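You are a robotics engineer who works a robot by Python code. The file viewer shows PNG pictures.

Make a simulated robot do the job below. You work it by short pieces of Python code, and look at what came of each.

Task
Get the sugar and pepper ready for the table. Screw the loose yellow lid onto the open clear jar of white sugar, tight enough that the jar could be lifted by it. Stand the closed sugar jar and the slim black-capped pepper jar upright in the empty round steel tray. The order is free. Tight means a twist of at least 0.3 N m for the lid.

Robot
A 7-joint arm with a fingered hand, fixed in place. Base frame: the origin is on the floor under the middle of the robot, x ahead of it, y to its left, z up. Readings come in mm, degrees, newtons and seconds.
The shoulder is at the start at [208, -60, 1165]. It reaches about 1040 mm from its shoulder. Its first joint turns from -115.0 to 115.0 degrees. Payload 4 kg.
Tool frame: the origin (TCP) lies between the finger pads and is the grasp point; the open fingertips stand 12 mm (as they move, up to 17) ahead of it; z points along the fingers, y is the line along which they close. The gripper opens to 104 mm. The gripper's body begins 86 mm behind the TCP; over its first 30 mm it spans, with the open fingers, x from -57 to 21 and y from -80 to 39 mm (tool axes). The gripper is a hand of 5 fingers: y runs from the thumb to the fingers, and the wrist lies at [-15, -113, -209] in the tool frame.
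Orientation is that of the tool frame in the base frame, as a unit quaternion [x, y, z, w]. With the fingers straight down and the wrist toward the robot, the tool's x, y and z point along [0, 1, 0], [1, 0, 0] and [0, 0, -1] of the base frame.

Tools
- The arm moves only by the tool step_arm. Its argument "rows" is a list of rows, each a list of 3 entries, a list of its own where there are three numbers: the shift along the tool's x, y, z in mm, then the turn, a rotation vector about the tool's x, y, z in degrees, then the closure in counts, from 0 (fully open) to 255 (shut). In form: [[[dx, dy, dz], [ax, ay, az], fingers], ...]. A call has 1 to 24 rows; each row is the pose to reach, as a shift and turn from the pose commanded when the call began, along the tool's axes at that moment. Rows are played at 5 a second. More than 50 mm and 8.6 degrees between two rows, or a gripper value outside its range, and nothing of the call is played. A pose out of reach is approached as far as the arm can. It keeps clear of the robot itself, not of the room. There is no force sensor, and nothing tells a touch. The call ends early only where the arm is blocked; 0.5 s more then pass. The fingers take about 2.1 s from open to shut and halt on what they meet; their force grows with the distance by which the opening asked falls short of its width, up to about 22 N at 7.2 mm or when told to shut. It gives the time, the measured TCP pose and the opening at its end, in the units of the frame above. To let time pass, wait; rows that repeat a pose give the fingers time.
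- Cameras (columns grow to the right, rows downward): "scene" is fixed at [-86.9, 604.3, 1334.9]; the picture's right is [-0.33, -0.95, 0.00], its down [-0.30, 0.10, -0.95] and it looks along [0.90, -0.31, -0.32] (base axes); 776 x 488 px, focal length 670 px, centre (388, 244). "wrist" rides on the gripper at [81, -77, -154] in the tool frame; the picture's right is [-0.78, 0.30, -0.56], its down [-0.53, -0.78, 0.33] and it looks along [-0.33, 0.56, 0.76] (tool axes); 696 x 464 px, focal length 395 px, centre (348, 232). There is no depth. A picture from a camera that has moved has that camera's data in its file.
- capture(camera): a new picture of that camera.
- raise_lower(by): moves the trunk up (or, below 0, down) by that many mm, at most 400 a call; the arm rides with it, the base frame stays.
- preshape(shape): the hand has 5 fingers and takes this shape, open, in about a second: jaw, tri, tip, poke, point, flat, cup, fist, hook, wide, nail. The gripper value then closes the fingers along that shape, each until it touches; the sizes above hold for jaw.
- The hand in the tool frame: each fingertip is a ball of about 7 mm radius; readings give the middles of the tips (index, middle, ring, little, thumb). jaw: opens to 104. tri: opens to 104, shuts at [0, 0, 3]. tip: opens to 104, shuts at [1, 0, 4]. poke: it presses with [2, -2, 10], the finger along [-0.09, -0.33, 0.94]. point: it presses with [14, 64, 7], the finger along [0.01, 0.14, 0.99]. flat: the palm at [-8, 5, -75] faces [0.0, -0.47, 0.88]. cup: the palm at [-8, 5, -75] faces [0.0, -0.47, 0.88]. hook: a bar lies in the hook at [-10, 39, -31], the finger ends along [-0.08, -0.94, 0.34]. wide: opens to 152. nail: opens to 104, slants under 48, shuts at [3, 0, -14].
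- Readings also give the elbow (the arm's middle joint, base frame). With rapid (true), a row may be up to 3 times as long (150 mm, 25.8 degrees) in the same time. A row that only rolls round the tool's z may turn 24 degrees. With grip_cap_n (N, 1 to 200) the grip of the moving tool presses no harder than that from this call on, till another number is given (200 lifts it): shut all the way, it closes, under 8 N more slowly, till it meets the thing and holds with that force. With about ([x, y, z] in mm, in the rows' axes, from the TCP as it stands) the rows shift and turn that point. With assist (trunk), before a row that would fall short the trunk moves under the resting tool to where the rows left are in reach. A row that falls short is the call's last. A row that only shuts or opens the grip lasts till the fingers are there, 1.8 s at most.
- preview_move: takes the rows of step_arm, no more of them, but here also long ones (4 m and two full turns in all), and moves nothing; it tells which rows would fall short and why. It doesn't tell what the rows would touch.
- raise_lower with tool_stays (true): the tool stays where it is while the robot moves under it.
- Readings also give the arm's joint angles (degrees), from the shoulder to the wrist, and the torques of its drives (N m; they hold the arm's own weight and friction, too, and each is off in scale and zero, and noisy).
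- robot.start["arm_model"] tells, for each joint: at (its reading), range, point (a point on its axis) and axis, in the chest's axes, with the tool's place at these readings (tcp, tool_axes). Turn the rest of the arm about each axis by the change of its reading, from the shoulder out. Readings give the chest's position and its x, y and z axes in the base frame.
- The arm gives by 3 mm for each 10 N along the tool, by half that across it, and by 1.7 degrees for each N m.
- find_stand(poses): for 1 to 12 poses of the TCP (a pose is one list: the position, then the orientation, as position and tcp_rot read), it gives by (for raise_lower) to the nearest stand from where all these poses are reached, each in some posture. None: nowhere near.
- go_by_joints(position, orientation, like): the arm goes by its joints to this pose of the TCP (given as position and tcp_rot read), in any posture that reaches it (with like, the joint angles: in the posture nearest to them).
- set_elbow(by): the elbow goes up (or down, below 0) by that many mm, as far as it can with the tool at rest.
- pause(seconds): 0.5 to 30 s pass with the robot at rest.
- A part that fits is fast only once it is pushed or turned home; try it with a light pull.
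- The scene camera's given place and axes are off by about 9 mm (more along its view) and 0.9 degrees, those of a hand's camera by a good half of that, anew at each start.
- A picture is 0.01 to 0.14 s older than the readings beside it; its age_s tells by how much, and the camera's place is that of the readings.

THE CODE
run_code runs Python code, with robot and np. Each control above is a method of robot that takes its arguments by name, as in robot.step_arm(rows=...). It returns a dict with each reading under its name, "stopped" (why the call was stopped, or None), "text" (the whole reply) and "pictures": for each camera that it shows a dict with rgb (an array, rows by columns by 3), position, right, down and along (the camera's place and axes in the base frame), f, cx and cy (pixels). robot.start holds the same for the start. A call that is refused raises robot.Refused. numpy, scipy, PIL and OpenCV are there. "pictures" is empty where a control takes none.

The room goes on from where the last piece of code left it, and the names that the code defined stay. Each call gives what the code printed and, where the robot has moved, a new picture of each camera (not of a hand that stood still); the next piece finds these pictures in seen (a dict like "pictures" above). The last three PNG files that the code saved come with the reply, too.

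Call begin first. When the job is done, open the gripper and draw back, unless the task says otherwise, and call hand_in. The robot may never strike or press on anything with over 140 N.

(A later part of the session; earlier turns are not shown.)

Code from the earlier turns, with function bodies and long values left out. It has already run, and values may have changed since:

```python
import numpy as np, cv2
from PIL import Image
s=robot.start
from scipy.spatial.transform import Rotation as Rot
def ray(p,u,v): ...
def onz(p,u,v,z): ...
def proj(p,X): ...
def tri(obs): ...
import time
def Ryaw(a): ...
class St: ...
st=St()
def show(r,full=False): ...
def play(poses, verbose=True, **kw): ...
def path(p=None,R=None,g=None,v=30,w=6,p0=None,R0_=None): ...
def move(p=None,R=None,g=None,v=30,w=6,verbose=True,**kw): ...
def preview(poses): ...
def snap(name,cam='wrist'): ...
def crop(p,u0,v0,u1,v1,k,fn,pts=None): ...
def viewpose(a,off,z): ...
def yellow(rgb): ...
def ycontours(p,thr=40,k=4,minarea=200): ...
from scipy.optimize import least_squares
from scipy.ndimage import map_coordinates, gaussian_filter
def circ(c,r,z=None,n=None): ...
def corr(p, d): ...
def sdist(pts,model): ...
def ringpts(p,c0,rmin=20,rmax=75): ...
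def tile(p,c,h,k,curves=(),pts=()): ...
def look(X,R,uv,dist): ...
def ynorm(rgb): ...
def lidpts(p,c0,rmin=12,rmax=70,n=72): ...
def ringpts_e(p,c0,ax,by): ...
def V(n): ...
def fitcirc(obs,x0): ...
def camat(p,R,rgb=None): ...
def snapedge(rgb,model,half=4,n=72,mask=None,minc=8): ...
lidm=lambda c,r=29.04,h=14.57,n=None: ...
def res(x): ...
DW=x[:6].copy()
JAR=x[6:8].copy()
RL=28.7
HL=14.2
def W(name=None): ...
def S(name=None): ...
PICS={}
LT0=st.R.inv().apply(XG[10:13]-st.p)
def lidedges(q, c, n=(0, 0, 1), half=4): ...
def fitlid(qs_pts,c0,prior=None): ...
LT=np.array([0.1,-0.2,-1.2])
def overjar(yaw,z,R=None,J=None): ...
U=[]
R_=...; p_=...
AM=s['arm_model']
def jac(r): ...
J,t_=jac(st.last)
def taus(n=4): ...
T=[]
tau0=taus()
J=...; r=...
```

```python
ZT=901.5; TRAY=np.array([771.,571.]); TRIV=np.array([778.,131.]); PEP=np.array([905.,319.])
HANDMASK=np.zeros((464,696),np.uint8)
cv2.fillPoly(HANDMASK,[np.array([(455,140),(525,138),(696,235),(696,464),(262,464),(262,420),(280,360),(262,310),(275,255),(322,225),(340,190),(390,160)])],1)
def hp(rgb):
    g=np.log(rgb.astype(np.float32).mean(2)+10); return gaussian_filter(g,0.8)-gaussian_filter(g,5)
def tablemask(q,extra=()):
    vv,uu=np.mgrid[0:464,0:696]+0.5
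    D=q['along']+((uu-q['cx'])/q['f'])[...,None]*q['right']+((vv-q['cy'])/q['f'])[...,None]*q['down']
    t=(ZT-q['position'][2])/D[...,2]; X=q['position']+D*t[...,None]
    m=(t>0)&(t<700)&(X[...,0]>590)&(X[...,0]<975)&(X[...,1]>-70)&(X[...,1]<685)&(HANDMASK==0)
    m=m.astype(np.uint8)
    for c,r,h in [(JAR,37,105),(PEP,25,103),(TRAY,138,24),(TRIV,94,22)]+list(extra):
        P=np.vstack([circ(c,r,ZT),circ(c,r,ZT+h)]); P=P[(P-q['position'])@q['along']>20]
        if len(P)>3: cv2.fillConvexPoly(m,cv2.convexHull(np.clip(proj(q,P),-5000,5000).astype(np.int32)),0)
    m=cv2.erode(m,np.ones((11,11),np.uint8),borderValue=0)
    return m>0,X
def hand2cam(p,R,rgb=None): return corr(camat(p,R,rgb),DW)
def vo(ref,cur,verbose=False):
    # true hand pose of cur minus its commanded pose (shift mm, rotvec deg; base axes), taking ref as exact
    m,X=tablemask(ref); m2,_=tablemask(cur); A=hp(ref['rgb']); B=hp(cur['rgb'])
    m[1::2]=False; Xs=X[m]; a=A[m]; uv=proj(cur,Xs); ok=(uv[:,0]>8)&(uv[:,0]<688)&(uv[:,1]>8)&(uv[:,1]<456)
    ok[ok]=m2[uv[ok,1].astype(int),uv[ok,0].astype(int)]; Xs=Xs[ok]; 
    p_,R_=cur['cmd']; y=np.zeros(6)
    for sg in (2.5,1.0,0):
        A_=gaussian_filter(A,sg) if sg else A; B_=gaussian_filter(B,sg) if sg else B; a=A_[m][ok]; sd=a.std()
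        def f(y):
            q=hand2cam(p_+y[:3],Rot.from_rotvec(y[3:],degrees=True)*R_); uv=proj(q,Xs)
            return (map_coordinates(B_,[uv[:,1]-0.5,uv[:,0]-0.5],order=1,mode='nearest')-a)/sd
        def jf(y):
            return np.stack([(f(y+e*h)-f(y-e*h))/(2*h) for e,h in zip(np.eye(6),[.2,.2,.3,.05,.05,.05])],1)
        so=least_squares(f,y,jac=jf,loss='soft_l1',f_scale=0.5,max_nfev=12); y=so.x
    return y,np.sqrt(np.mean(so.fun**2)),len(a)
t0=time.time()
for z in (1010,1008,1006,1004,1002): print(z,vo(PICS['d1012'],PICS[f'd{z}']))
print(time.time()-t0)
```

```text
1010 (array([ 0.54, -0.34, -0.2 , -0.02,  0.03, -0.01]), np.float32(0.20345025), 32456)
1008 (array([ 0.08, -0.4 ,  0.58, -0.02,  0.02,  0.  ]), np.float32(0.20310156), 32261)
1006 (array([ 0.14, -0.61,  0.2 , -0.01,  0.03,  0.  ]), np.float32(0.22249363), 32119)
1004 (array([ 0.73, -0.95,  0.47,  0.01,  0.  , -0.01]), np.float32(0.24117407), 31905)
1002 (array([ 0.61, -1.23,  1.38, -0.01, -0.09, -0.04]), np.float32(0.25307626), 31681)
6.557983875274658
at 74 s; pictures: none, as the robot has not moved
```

```python
def turn(y0,y1,z0,z1,step=4,J=None,**kw):
    n=max(1,int(np.ceil(abs(y1-y0)/step)))
    return play([(*overjar(y0+(y1-y0)*k/n,z0+(z1-z0)*k/n,J=J),st.g) for k in range(1,n+1)],**kw)
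def stile(name=None,c=(372,310),h=52,k=5): return tile(S(name),c,h,k)
T=[]
r=move(*overjar(0,1000.5),v=1); T.append(stile('t0s')); W('t0')
z=1000.5
for a in (0,-30,-60,-90):
    r=turn(a,a-30,z,z-0.3); z-=0.3; T.append(stile(f't{30-a}s')); W(f't{30-a}')
T.append(np.zeros_like(T[0]))
Image.fromarray(np.vstack([np.hstack(T[:3]),np.hstack(T[3:])])).save('a.png')
```

```text
t 74.7 pos [733.5, 343.9, 1003.2] err [ 1.5  -0.26  2.7 ] roterr [-0.08 -0.08 -0.  ] w 49.5 stopped None
   q [-67.5, 42.7, -33.7, 102.0, -16.5, 14.1, 61.9] tau [-0.84, -21.14, -3.47, -6.71, 0.17, -0.22, -0.16] elbow [347.5, 219.8, 1453.7]
t 76.8 pos [731.3, 344.2, 1002.7] err [-0.62  0.13  2.5 ] roterr [ 0.11 -0.2   0.26] w 49.5 stopped None
   q [-74.9, 50.8, -43.2, 92.4, -6.5, 36.1, 81.7] tau [-0.52, -22.25, -5.74, -6.12, 0.13, 0.05, -0.09] elbow [326.5, 269.3, 1407.7]
t 79.1 pos [731.1, 343.7, 1003.6] err [-0.71 -0.34  3.7 ] roterr [-0.19 -0.17  0.38] w 48.7 stopped None
   q [-73.4, 58.6, -46.8, 78.5, 2.2, 61.6, 99.9] tau [0.17, -25.13, -6.21, -6.26, 0.19, 0.24, -0.19] elbow [345.4, 293.1, 1362.7]
t 81.4 pos [731.0, 343.8, 1003.3] err [-0.7  -0.26  3.7 ] roterr [-0.11 -0.   -0.  ] w 48.7 stopped None
   q [-66.8, 65.4, -47.8, 62.4, 11.8, 86.4, 119.7] tau [-0.58, -26.65, -4.94, -5.31, 0.39, 0.22, -0.12] elbow [390.5, 291.8, 1318.9]
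t 83.4 pos [731.9, 343.9, 1002.5] err [ 0.29 -0.24  3.2 ] roterr [-0.25 -0.05  0.45] w 48.7 stopped None
   q [-58.4, 70.4, -46.9, 48.3, 23.5, 105.2, 143.7] tau [-0.24, -27.83, -4.35, -5.59, 0.41, 0.08, -0.17] elbow [451.3, 269.9, 1281.3]
at 83 s; pictures: scene, wrist, a.png
```

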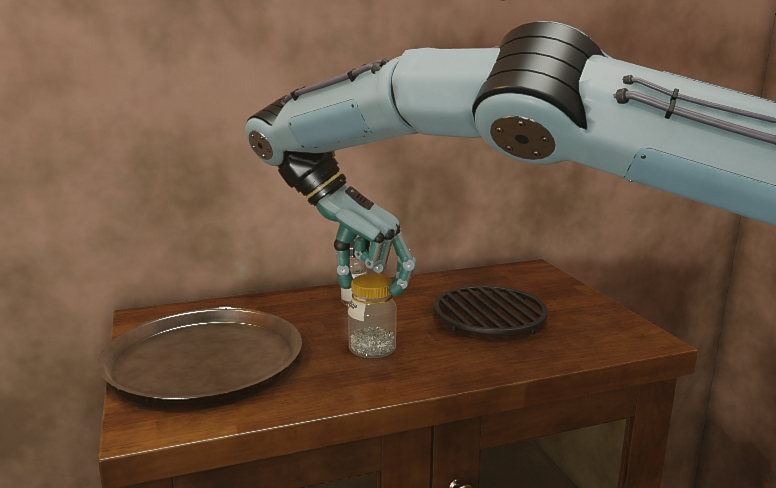

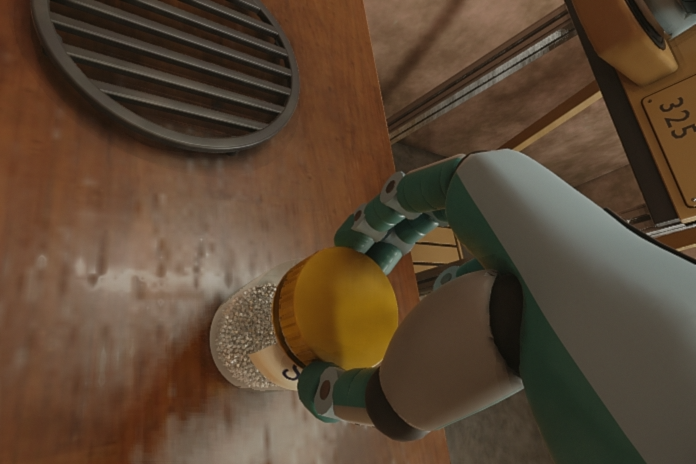

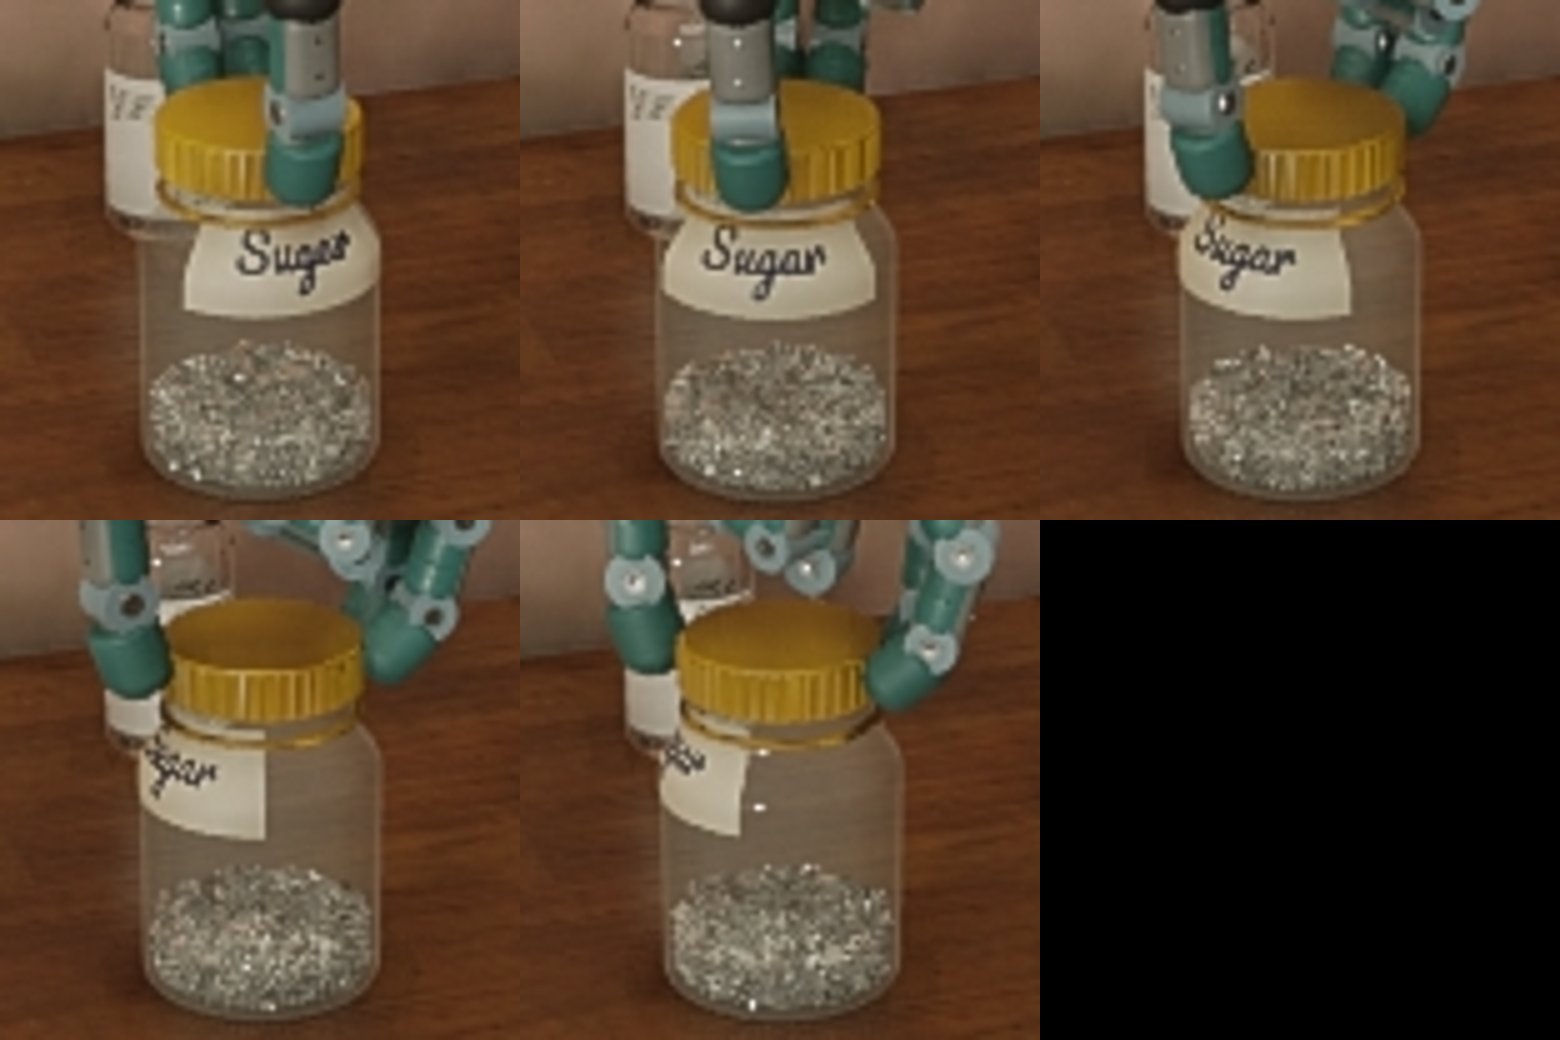

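```python
tauL=taus(4); W('L1')
print(st.p)
r=play([(st.p,st.R,70)]); tauU=taus(4); W('U1'); qs=S('U1s')
y,e,n=vo(PICS['U1'],PICS['L1']); print('give',y,e,n,' => Fz',y[2]/0.3,'Mz',y[5]/1.7)
J,_=jac(st.last); d=tauL-tauU; print(d, 'wrench',-np.linalg.lstsq((J.T/np.array([.3,.4,.2,.2,.08,.06,.04])[:,None]),d/np.array([.3,.4,.2,.2,.08,.06,.04]),rcond=None)[0])
T=[tile(PICS[n],(305,318),100,3) for n in ('t0','t30','t60','t90','t120','U1')]
Image.fromarray(np.vstack([np.hstack(T[:3]),np.hstack(T[3:])])).save('a.png')
Image.fromarray(tile(qs,(372,310),52,10)).save('b.png')
```

```text
[731.61 344.14 999.3 ]
t 87.2 pos [731.7, 344.0, 998.9] err [ 0.09 -0.14 -0.4 ] roterr [-0.11  0.03  0.09] w 75.1 stopped None
   q [-58.4, 70.5, -46.8, 48.5, 23.8, 104.9, 143.9] tau [-0.25, -32.46, -5.9, -6.91, -0.42, 0.67, -0.15] elbow [447.0, 275.2, 1278.3]
give [-0.47 -0.    3.1  -0.22  0.    0.06] 0.34290594 45017  => Fz 10.321503645657273 Mz 0.03511825638125663
[-0.11  4.57  1.99  1.42  0.74 -0.6  -0.04] wrench [ 0.02 -0.54  7.7  -0.01 -0.07  0.11]
at 89 s; pictures: scene, wrist, a.png, b.png
```

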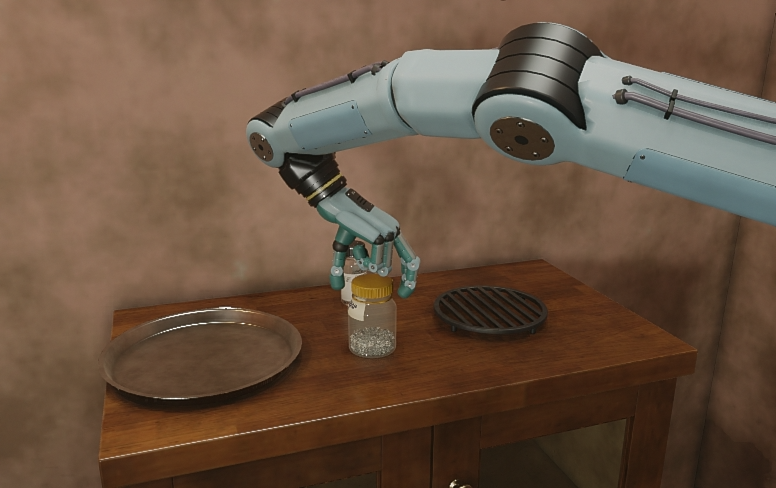

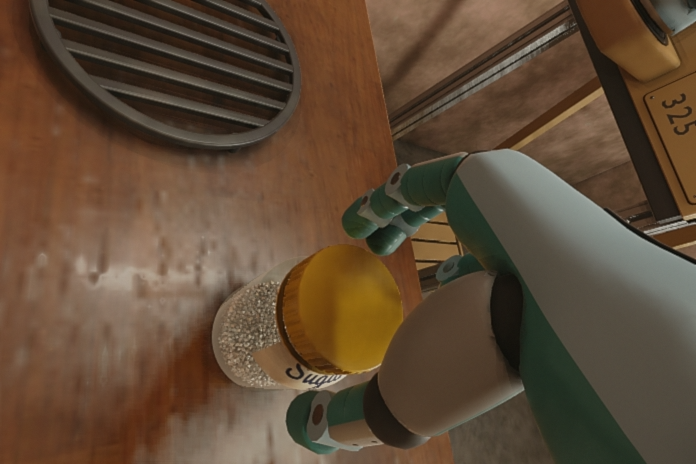

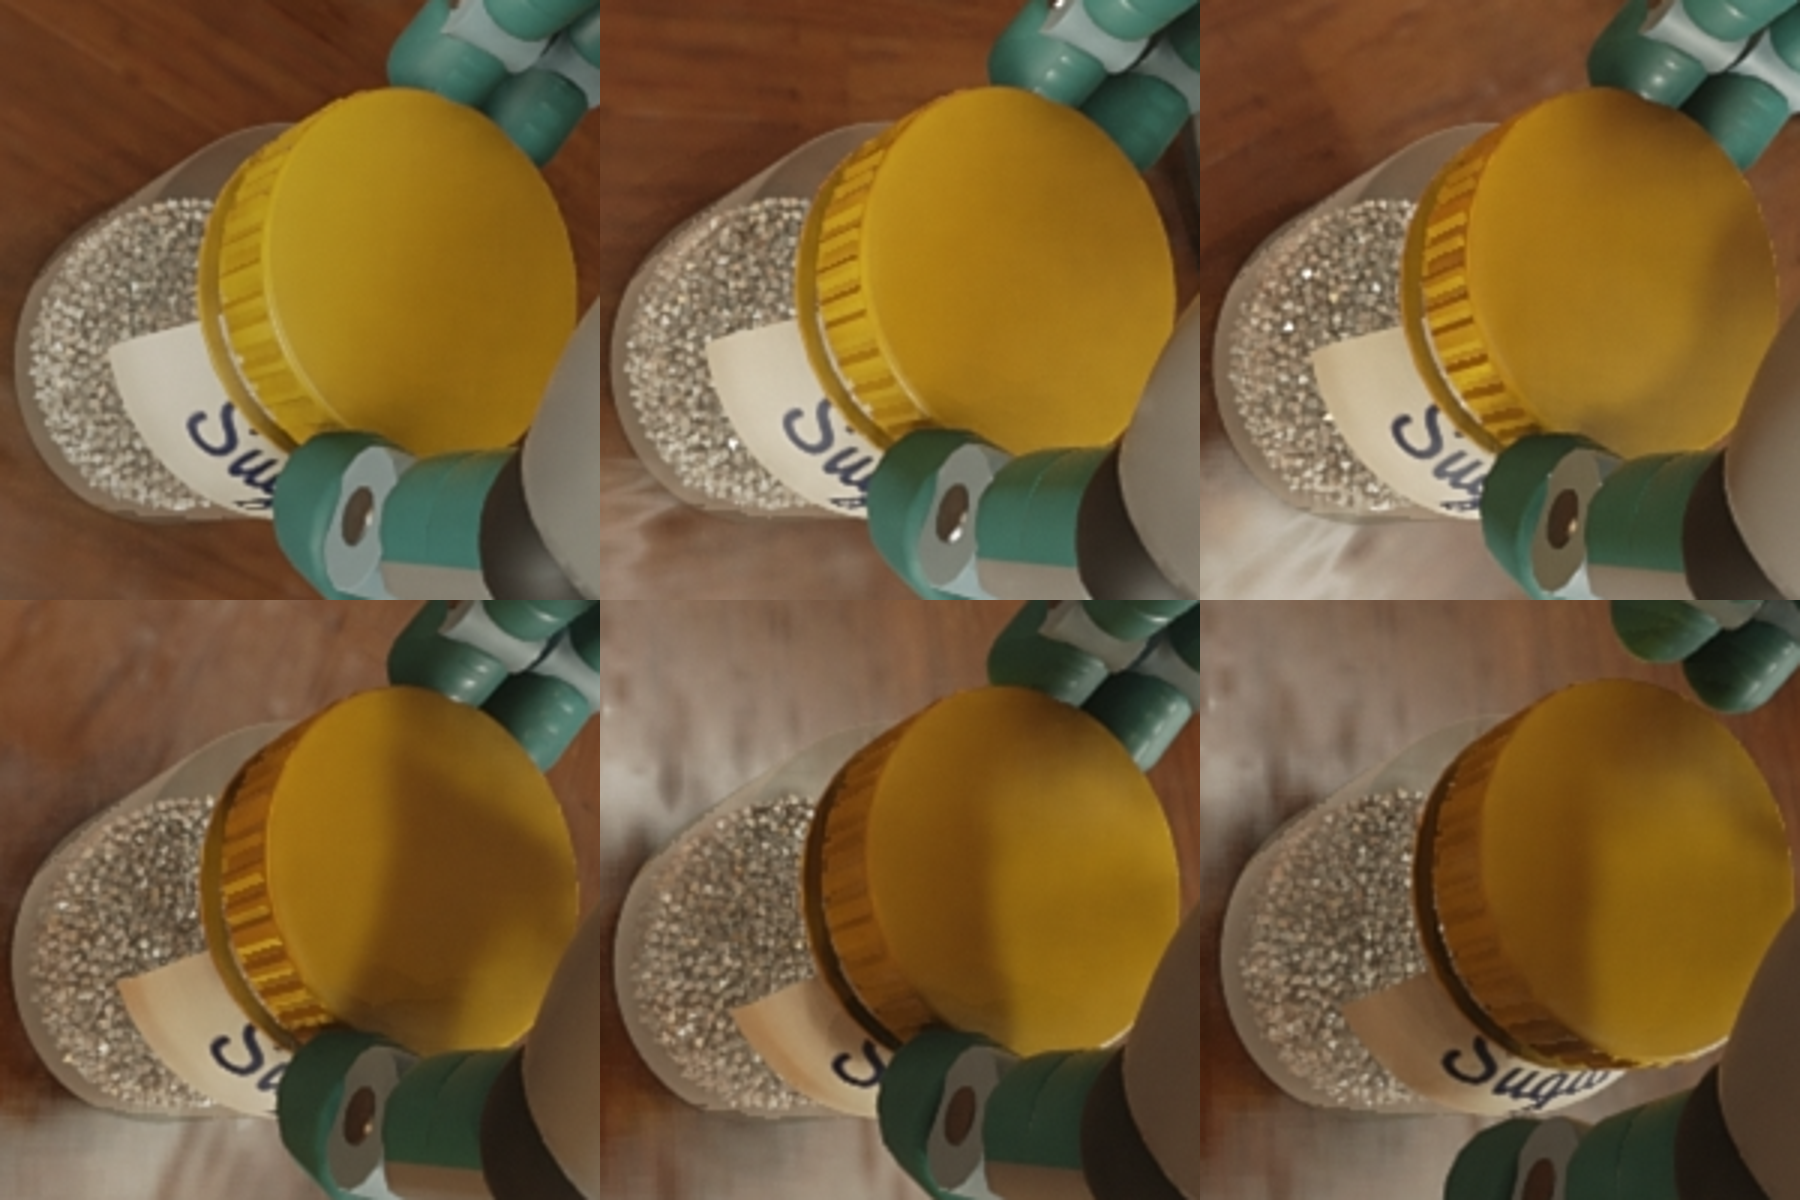

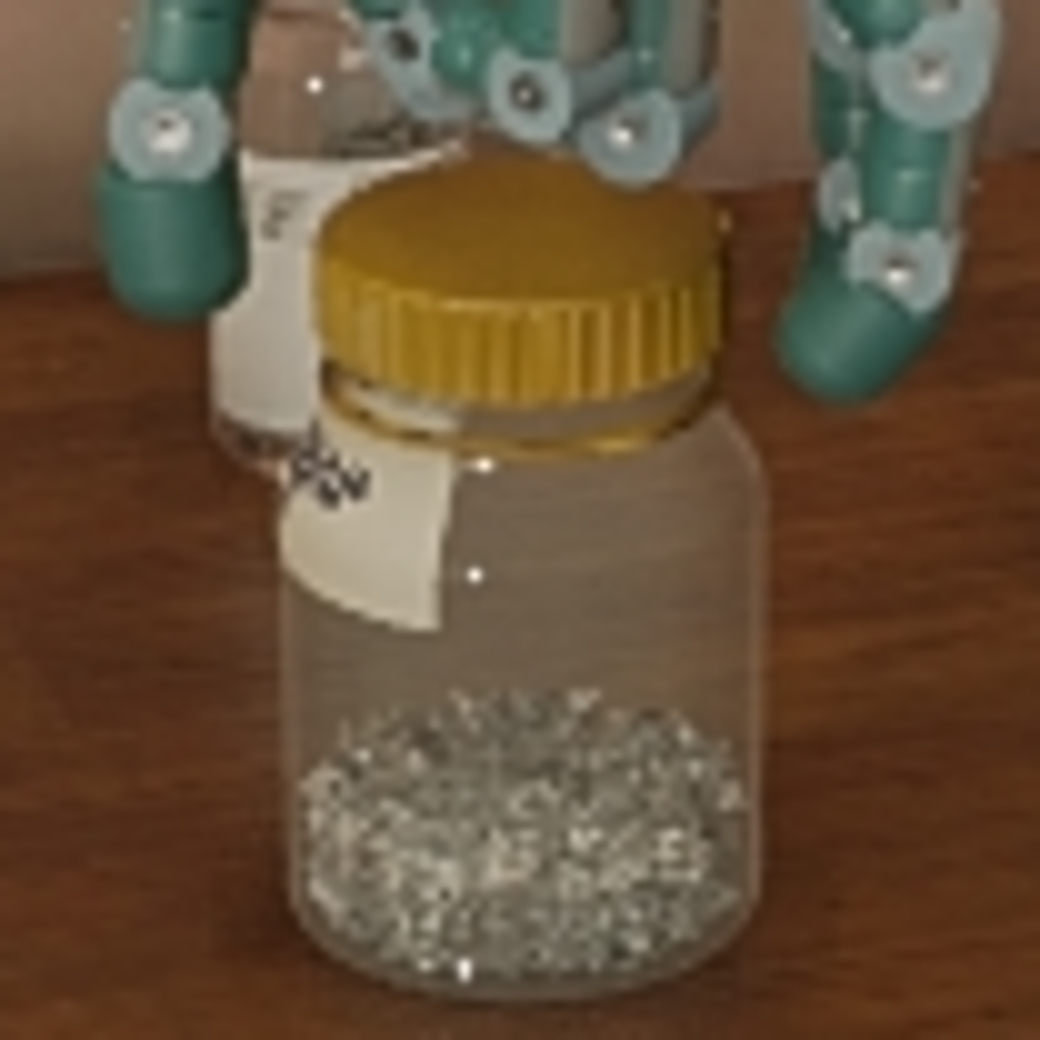

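```python
def unwrap(qs,J=None,r=33.8,z0=955,z1=975):
    J=JAR if J is None else J
    a=np.radians(np.arange(0,360,0.5)); zz=np.arange(z1,z0,-0.5)
    P=np.stack([J[0]+r*np.cos(a)[None]+0*zz[:,None],J[1]+r*np.sin(a)[None]+0*zz[:,None],zz[:,None]+0*a[None]],-1)
    uv=proj(qs,P); return np.stack([map_coordinates(qs['rgb'][...,i].astype(float),[uv[...,1]-.5,uv[...,0]-.5],order=1) for i in range(3)],-1).clip(0,255).astype(np.uint8)
def lidpose(q,c0,open_=True):
    c=np.array(c0,float)
    for half in (6,3):
        m=proj(q,circ(c,RL-0.3)); pts=snapedge(q['rgb'],m,half=half,n=120,minc=3)
        pts=pts[(pts[:,0]>proj(q,c)[0]-25)&~((pts[:,1]>315)&(pts[:,0]>368))]
        f=lambda y: sdist(pts,proj(q,circ(y,RL-0.3)))
        so=least_squares(f,c,loss='soft_l1',f_scale=0.4); c=so.x
    return c,np.sqrt(np.mean(so.fun**2)),len(pts)
r=play([(st.p,st.R,50)],verbose=False)
r=move(st.p+[0,0,4],verbose=False)
obs=[]
for a0,a1 in ((-120,-90),(-90,-45),(-45,0)):
    r=turn(a0,a1,1003.3,1003.3,step=7.5,verbose=False); q=W(f'u{-a1}'); print(a1,lidpose(q,[JAR[0],JAR[1],1004.5]))
show(r)
qs=S('u0s')
Image.fromarray(np.vstack([unwrap(PICS[n]) for n in ('t0s','t30s','t60s','t90s','t120s','u0s')])).resize((1440,480)).save('a.png')
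c=lidpose(q,[JAR[0],JAR[1],1004.5])[0]
Image.fromarray(np.hstack([tile(q,(305,318),100,4,[proj(q,circ(c,RL-.3))[::2]]),tile(qs,(372,305),40,10,[proj(qs,circ(c,RL-.3))[::3]])])).save('b.png')
```

```text
-90 (array([ 732.99,  346.41, 1008.18]), np.float64(0.645299620688371), 50)
-45 (array([ 731.17,  345.67, 1007.42]), np.float64(0.5261074971545181), 52)
0 (array([ 730.71,  344.42, 1006.11]), np.float64(0.20243972551445288), 51)
t 96.3 pos [732.4, 343.9, 1004.3] err [ 0.4  -0.26  1.  ] roterr [-0.24  0.08 -0.24] w 82.9 stopped None
   q [-67.6, 42.6, -33.7, 101.9, -16.6, 14.6, 62.0] tau [-0.12, -24.52, -5.1, -7.89, -0.04, -0.54, -0.19] elbow [348.6, 222.6, 1452.8]
at 96 s; pictures: scene, wrist, a.png, b.png
```

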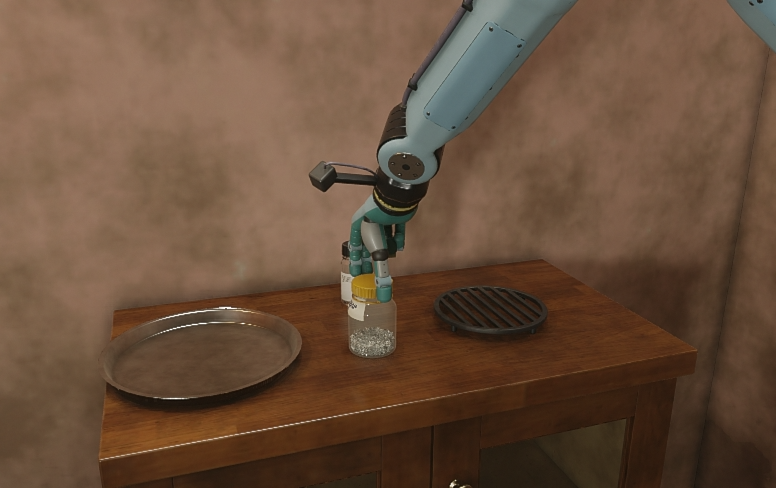

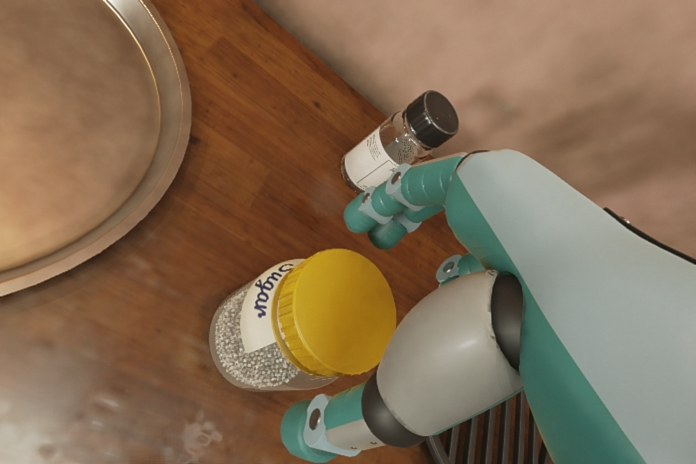

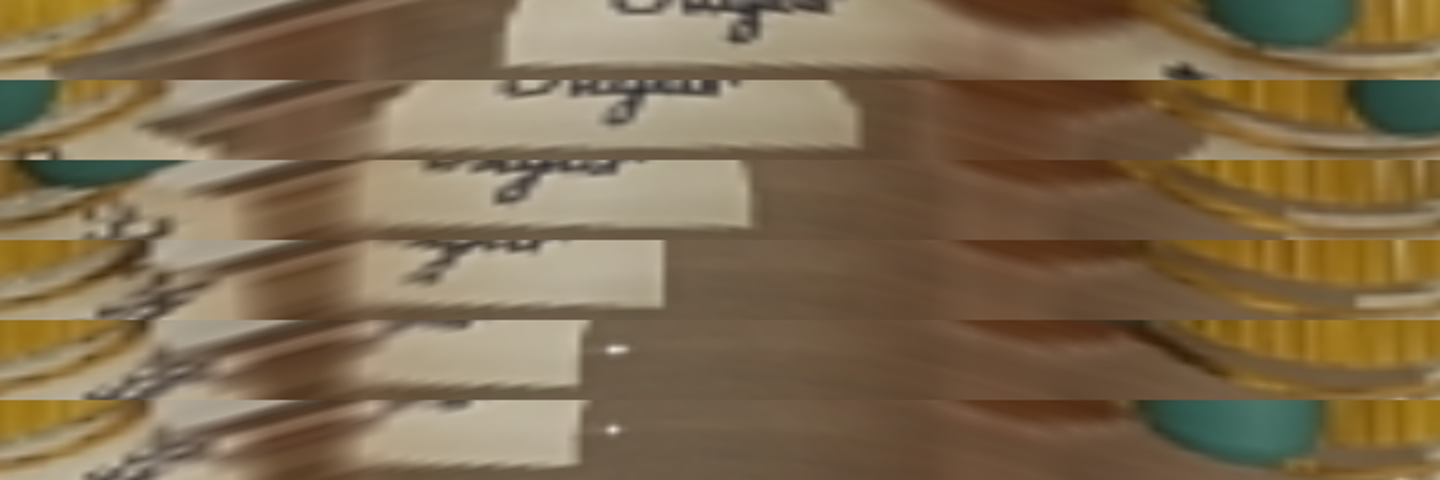

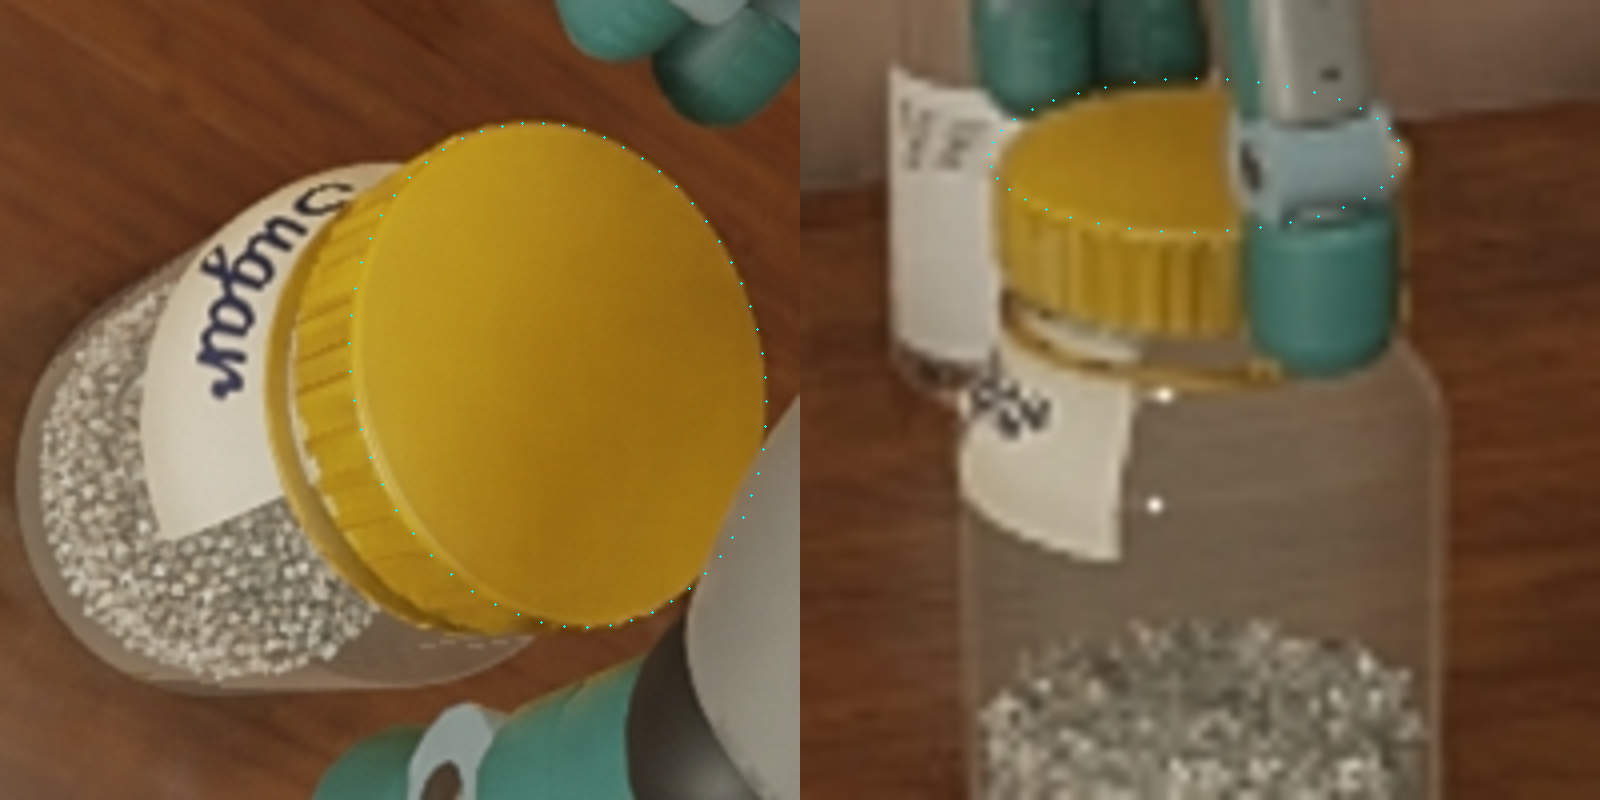

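```python
JAR=np.array([731.6,344.1])
def ustack(names,fn='a.png'):
    rows=[]
    for n in names:
        a=unwrap(PICS[n]); a=np.array(Image.fromarray(a).resize((1440,80)))
        for d in range(0,360,10): a[-(12 if d%30==0 else 5):,d*4]=(255,0,0)
        cv2.putText(a,n,(2,14),0,0.5,(255,255,255),1); rows.append(a)
    Image.fromarray(np.vstack(rows)).save(fn)
def labeledge(q,guess,sign,z0=961,z1=966,span=25,r=33.8):
    a=np.arange(guess-span,guess+span,0.25); zz=np.arange(z0,z1,0.5)
    P=np.stack([JAR[0]+r*np.cos(np.radians(a))[None]+0*zz[:,None],JAR[1]+r*np.sin(np.radians(a))[None]+0*zz[:,None],zz[:,None]+0*a[None]],-1)
    uv=proj(q,P); g=map_coordinates(q['rgb'].astype(float).mean(2),[uv[...,1]-.5,uv[...,0]-.5],order=1).mean(0)
    d=sign*np.gradient(gaussian_filter(g,4)); return a[d.argmax()]
r=move(*overjar(0,1003.5),verbose=False); W('a_free'); tauF=taus(3)
r=play([(st.p,st.R,255)],grip_cap_n=200); print(r['fingertips']); W('a0'); S('a0s'); print('grip give',vo(PICS['a_free'],PICS['a0'])[0],taus(3)-tauF)
r=turn(0,-20,1003.5,1003.4,step=3); W('a1'); S('a1s')
r=move(*overjar(-20,997),v=1.5); W('a2'); S('a2s'); print(r['fingertips'])
r=turn(-20,-40,997,996.8,step=3); W('a3'); S('a3s'); print(r['fingertips'])
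ustack(['a0s','a1s','a2s','a3s','a0','a1','a2','a3'])
Image.fromarray(np.hstack([tile(PICS[n],(305,318),100,2) for n in ('a0','a1','a2','a3')])).save('b.png')
Image.fromarray(np.hstack([tile(PICS[n],(372,310),50,4) for n in ('a0s','a1s','a2s','a3s')])).save('c.png')
```

```text
t 100.4 pos [732.1, 344.3, 1002.9] err [ 0.3  0.3 -0.6] roterr [-0.16  0.16 -0.24] w 46.0 stopped None
   q [-67.4, 42.6, -33.6, 101.9, -16.6, 14.6, 62.0] tau [-0.52, -24.21, -5.82, -8.45, -0.06, -0.47, -0.09] elbow [350.0, 219.3, 1453.6]
[[9.3, 31.2, 3.6], [-8.7, 31.5, 3.9], [-24.4, -6.5, -62.2], [-35.6, -7.6, -67.7], [0.0, -34.1, 3.0]]
grip give [ 0.48 -0.23 -0.13  0.03  0.04 -0.08] [-0.2  -0.18  0.09  0.3   0.01 -0.05 -0.01]
t 104.0 pos [731.9, 343.2, 1003.4] err [ 0.15 -0.74  0.  ] roterr [-0.07  0.09  0.05] w 45.6 stopped None
   q [-73.5, 47.9, -40.8, 96.1, -9.8, 28.7, 75.5] tau [0.28, -24.64, -6.98, -8.48, -0.13, -0.29, -0.13] elbow [327.5, 252.8, 1425.0]
t 105.2 pos [732.7, 342.7, 1002.1] err [ 0.95 -1.24  5.1 ] roterr [ 0.    0.   -0.04] w 45.5 stopped None
   q [-73.4, 48.2, -40.8, 96.0, -9.7, 28.5, 75.6] tau [-0.13, -20.56, -3.04, -5.26, 0.32, -0.26, -0.14] elbow [326.5, 255.3, 1421.0]
[[9.3, 31.2, 3.6], [-8.7, 31.5, 3.9], [-24.6, -3.7, -66.7], [-36.8, -5.6, -70.0], [0.0, -33.0, 2.7]]
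t 107.1 pos [732.2, 342.8, 1001.8] err [ 0.51 -1.09  5.  ] roterr [ 0.26 -0.01  0.41] w 45.5 stopped None
   q [-74.8, 53.3, -44.4, 88.2, -3.7, 44.3, 87.8] tau [-0.37, -20.49, -4.48, -5.35, 0.43, -0.03, -0.15] elbow [327.3, 276.5, 1396.3]
[[9.3, 31.2, 3.6], [-8.7, 31.5, 3.9], [-24.6, -3.7, -66.7], [-36.8, -5.6, -70.0], [1.3, -33.3, 2.6]]
at 107 s; pictures: scene, wrist, a.png, b.png, c.png
```

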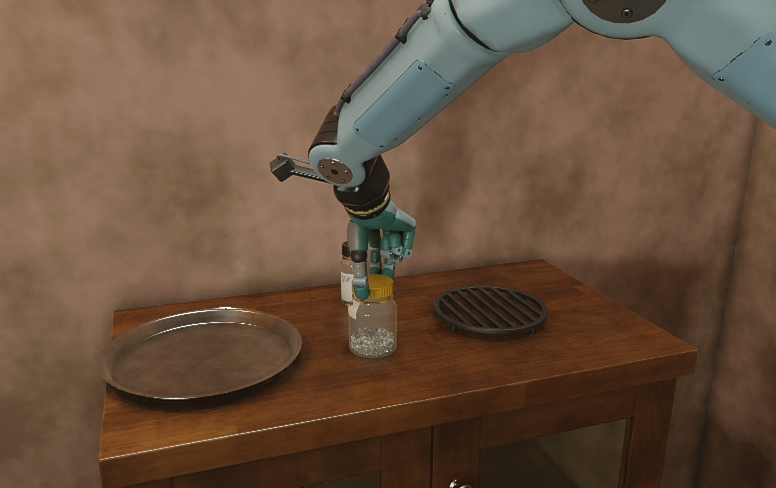

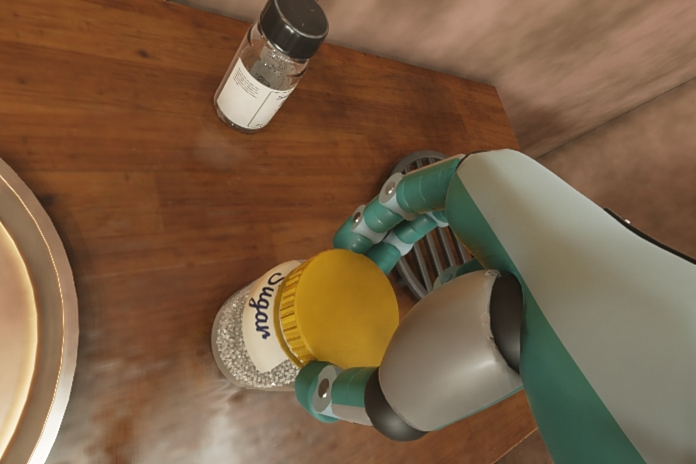

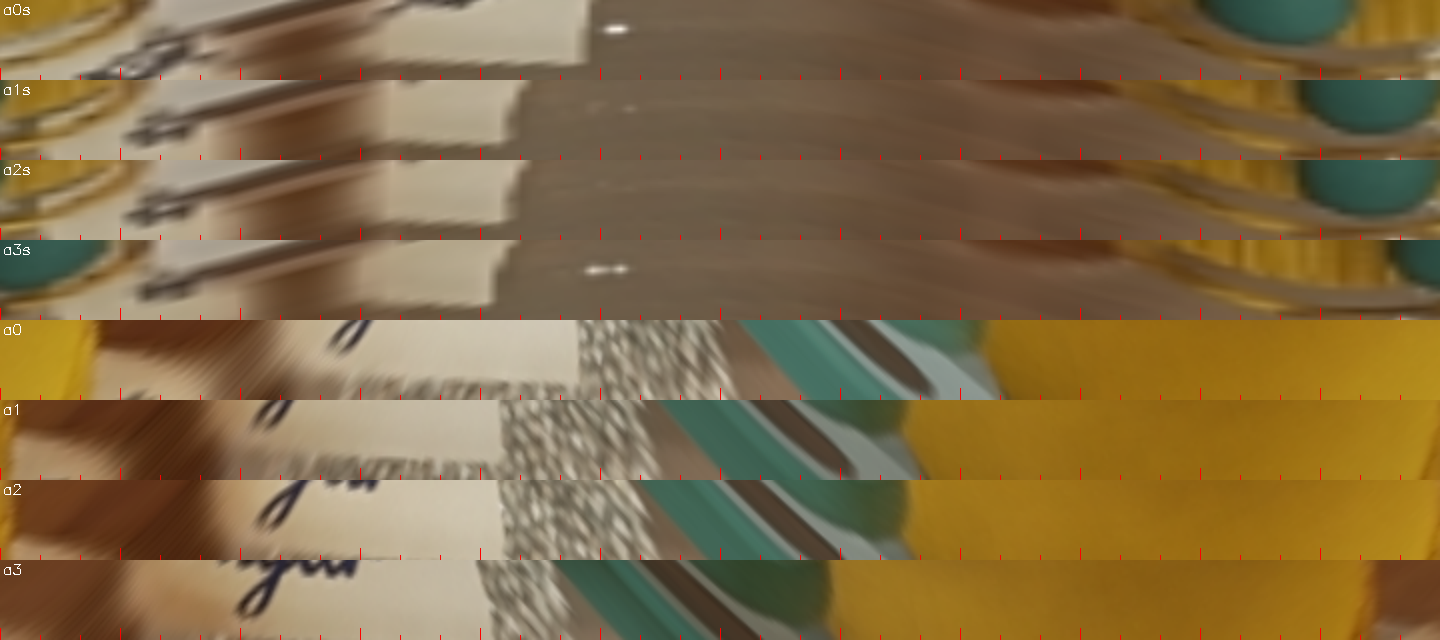

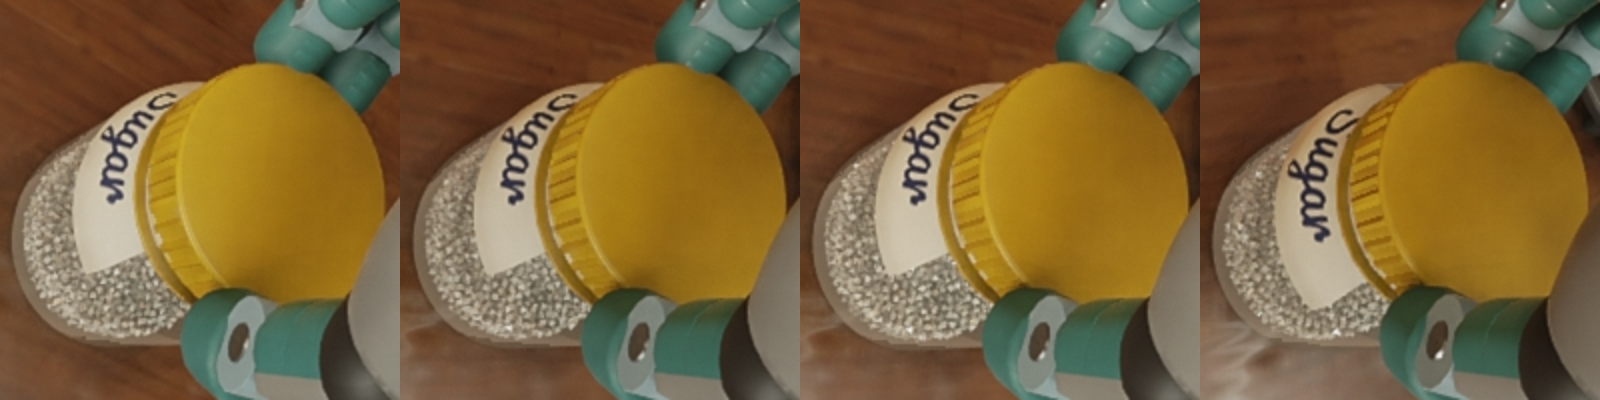

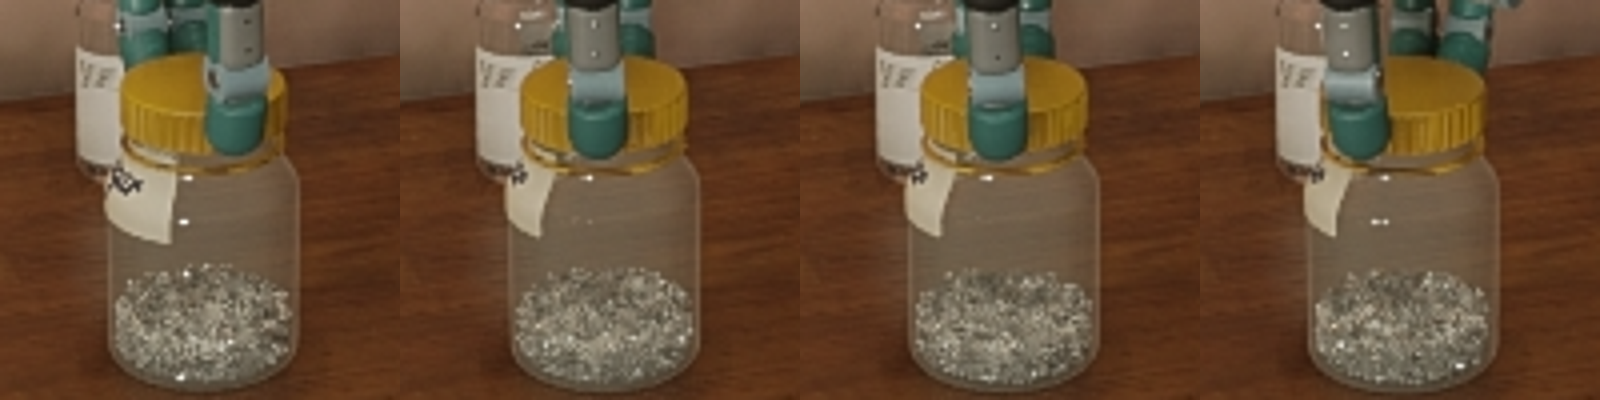

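```python
r=move(*overjar(-40,994.5),v=1.5); print(r['fingertips'])
z=994.5; names=[]
for a in (-40,-60,-80,-100):
    r=turn(a,a-20,z,z-0.2,step=3); z-=0.2; n=f'b{20-a}'; W(n); S(n+'s'); names.append(n); print('   tips',r['fingertips'][0],r['fingertips'][1],r['fingertips'][4],'label',labeledge(PICS[n+'s'],120,-1))
Image.fromarray(np.vstack([np.hstack([tile(PICS[n],(305,318),100,2) for n in names]),np.hstack([tile(PICS[n+'s'],(372,310),50,4) for n in names])])).save('b.png')
```

```text
t 107.6 pos [732.2, 342.8, 1001.6] err [ 0.51 -1.09  7.1 ] roterr [ 0.15 -0.06  0.31] w 45.5 stopped None
   q [-74.8, 53.3, -44.5, 88.2, -3.6, 44.4, 87.9] tau [0.08, -19.07, -3.61, -4.75, 0.51, -0.29, -0.11] elbow [327.3, 276.5, 1396.3]
[[9.3, 31.2, 3.6], [-8.7, 31.5, 3.9], [-24.6, -3.7, -66.7], [-36.8, -5.6, -70.0], [1.3, -33.3, 2.6]]
t 109.7 pos [731.8, 344.1, 1001.2] err [0.19 0.22 6.9 ] roterr [-0.22 -0.06  0.27] w 45.5 stopped None
   q [-73.1, 58.7, -46.5, 78.2, 2.2, 61.8, 100.1] tau [-0.07, -20.12, -3.87, -3.84, 0.75, -0.05, -0.23] elbow [348.4, 291.0, 1361.1]
   tips [9.3, 31.2, 3.6] [-8.7, 31.5, 3.9] [0.3, -33.3, 2.6] label 123.0
t 111.5 pos [732.0, 341.7, 1001.0] err [ 0.46 -2.19  6.9 ] roterr [ 0.12 -0.1   0.1 ] w 45.5 stopped None
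   q [-69.2, 63.1, -47.3, 68.1, 8.4, 78.0, 112.8] tau [-0.08, -21.04, -2.84, -4.51, 1.25, -0.13, -0.17] elbow [375.2, 294.6, 1330.7]
   tips [9.3, 31.2, 3.6] [-8.7, 31.5, 3.9] [0.7, -33.0, 2.9] label 123.0
t 113.4 pos [731.6, 341.6, 1000.7] err [ 0.13 -2.32  6.8 ] roterr [-0.03 -0.34  0.24] w 45.5 stopped None
   q [-64.2, 67.1, -47.5, 58.0, 15.2, 92.6, 127.3] tau [-0.26, -21.27, -3.24, -4.12, 1.15, -0.24, -0.29] elbow [407.3, 288.6, 1308.2]
   tips [9.3, 31.2, 3.6] [-8.7, 31.5, 3.9] [0.7, -33.0, 2.9] label 122.75
t 115.3 pos [731.5, 343.3, 1000.5] err [ 0.09 -0.68  6.8 ] roterr [-0.03 -0.11  0.2 ] w 46.0 stopped None
   q [-58.3, 70.3, -46.6, 48.6, 23.4, 104.9, 143.9] tau [-0.63, -23.05, -2.53, -5.33, 1.22, -0.65, -0.31] elbow [444.6, 270.6, 1281.1]
   tips [7.9, 30.6, 3.8] [-8.7, 31.5, 3.9] [0.7, -33.0, 2.9] label 120.0
at 115 s; pictures: scene, wrist, b.png
```

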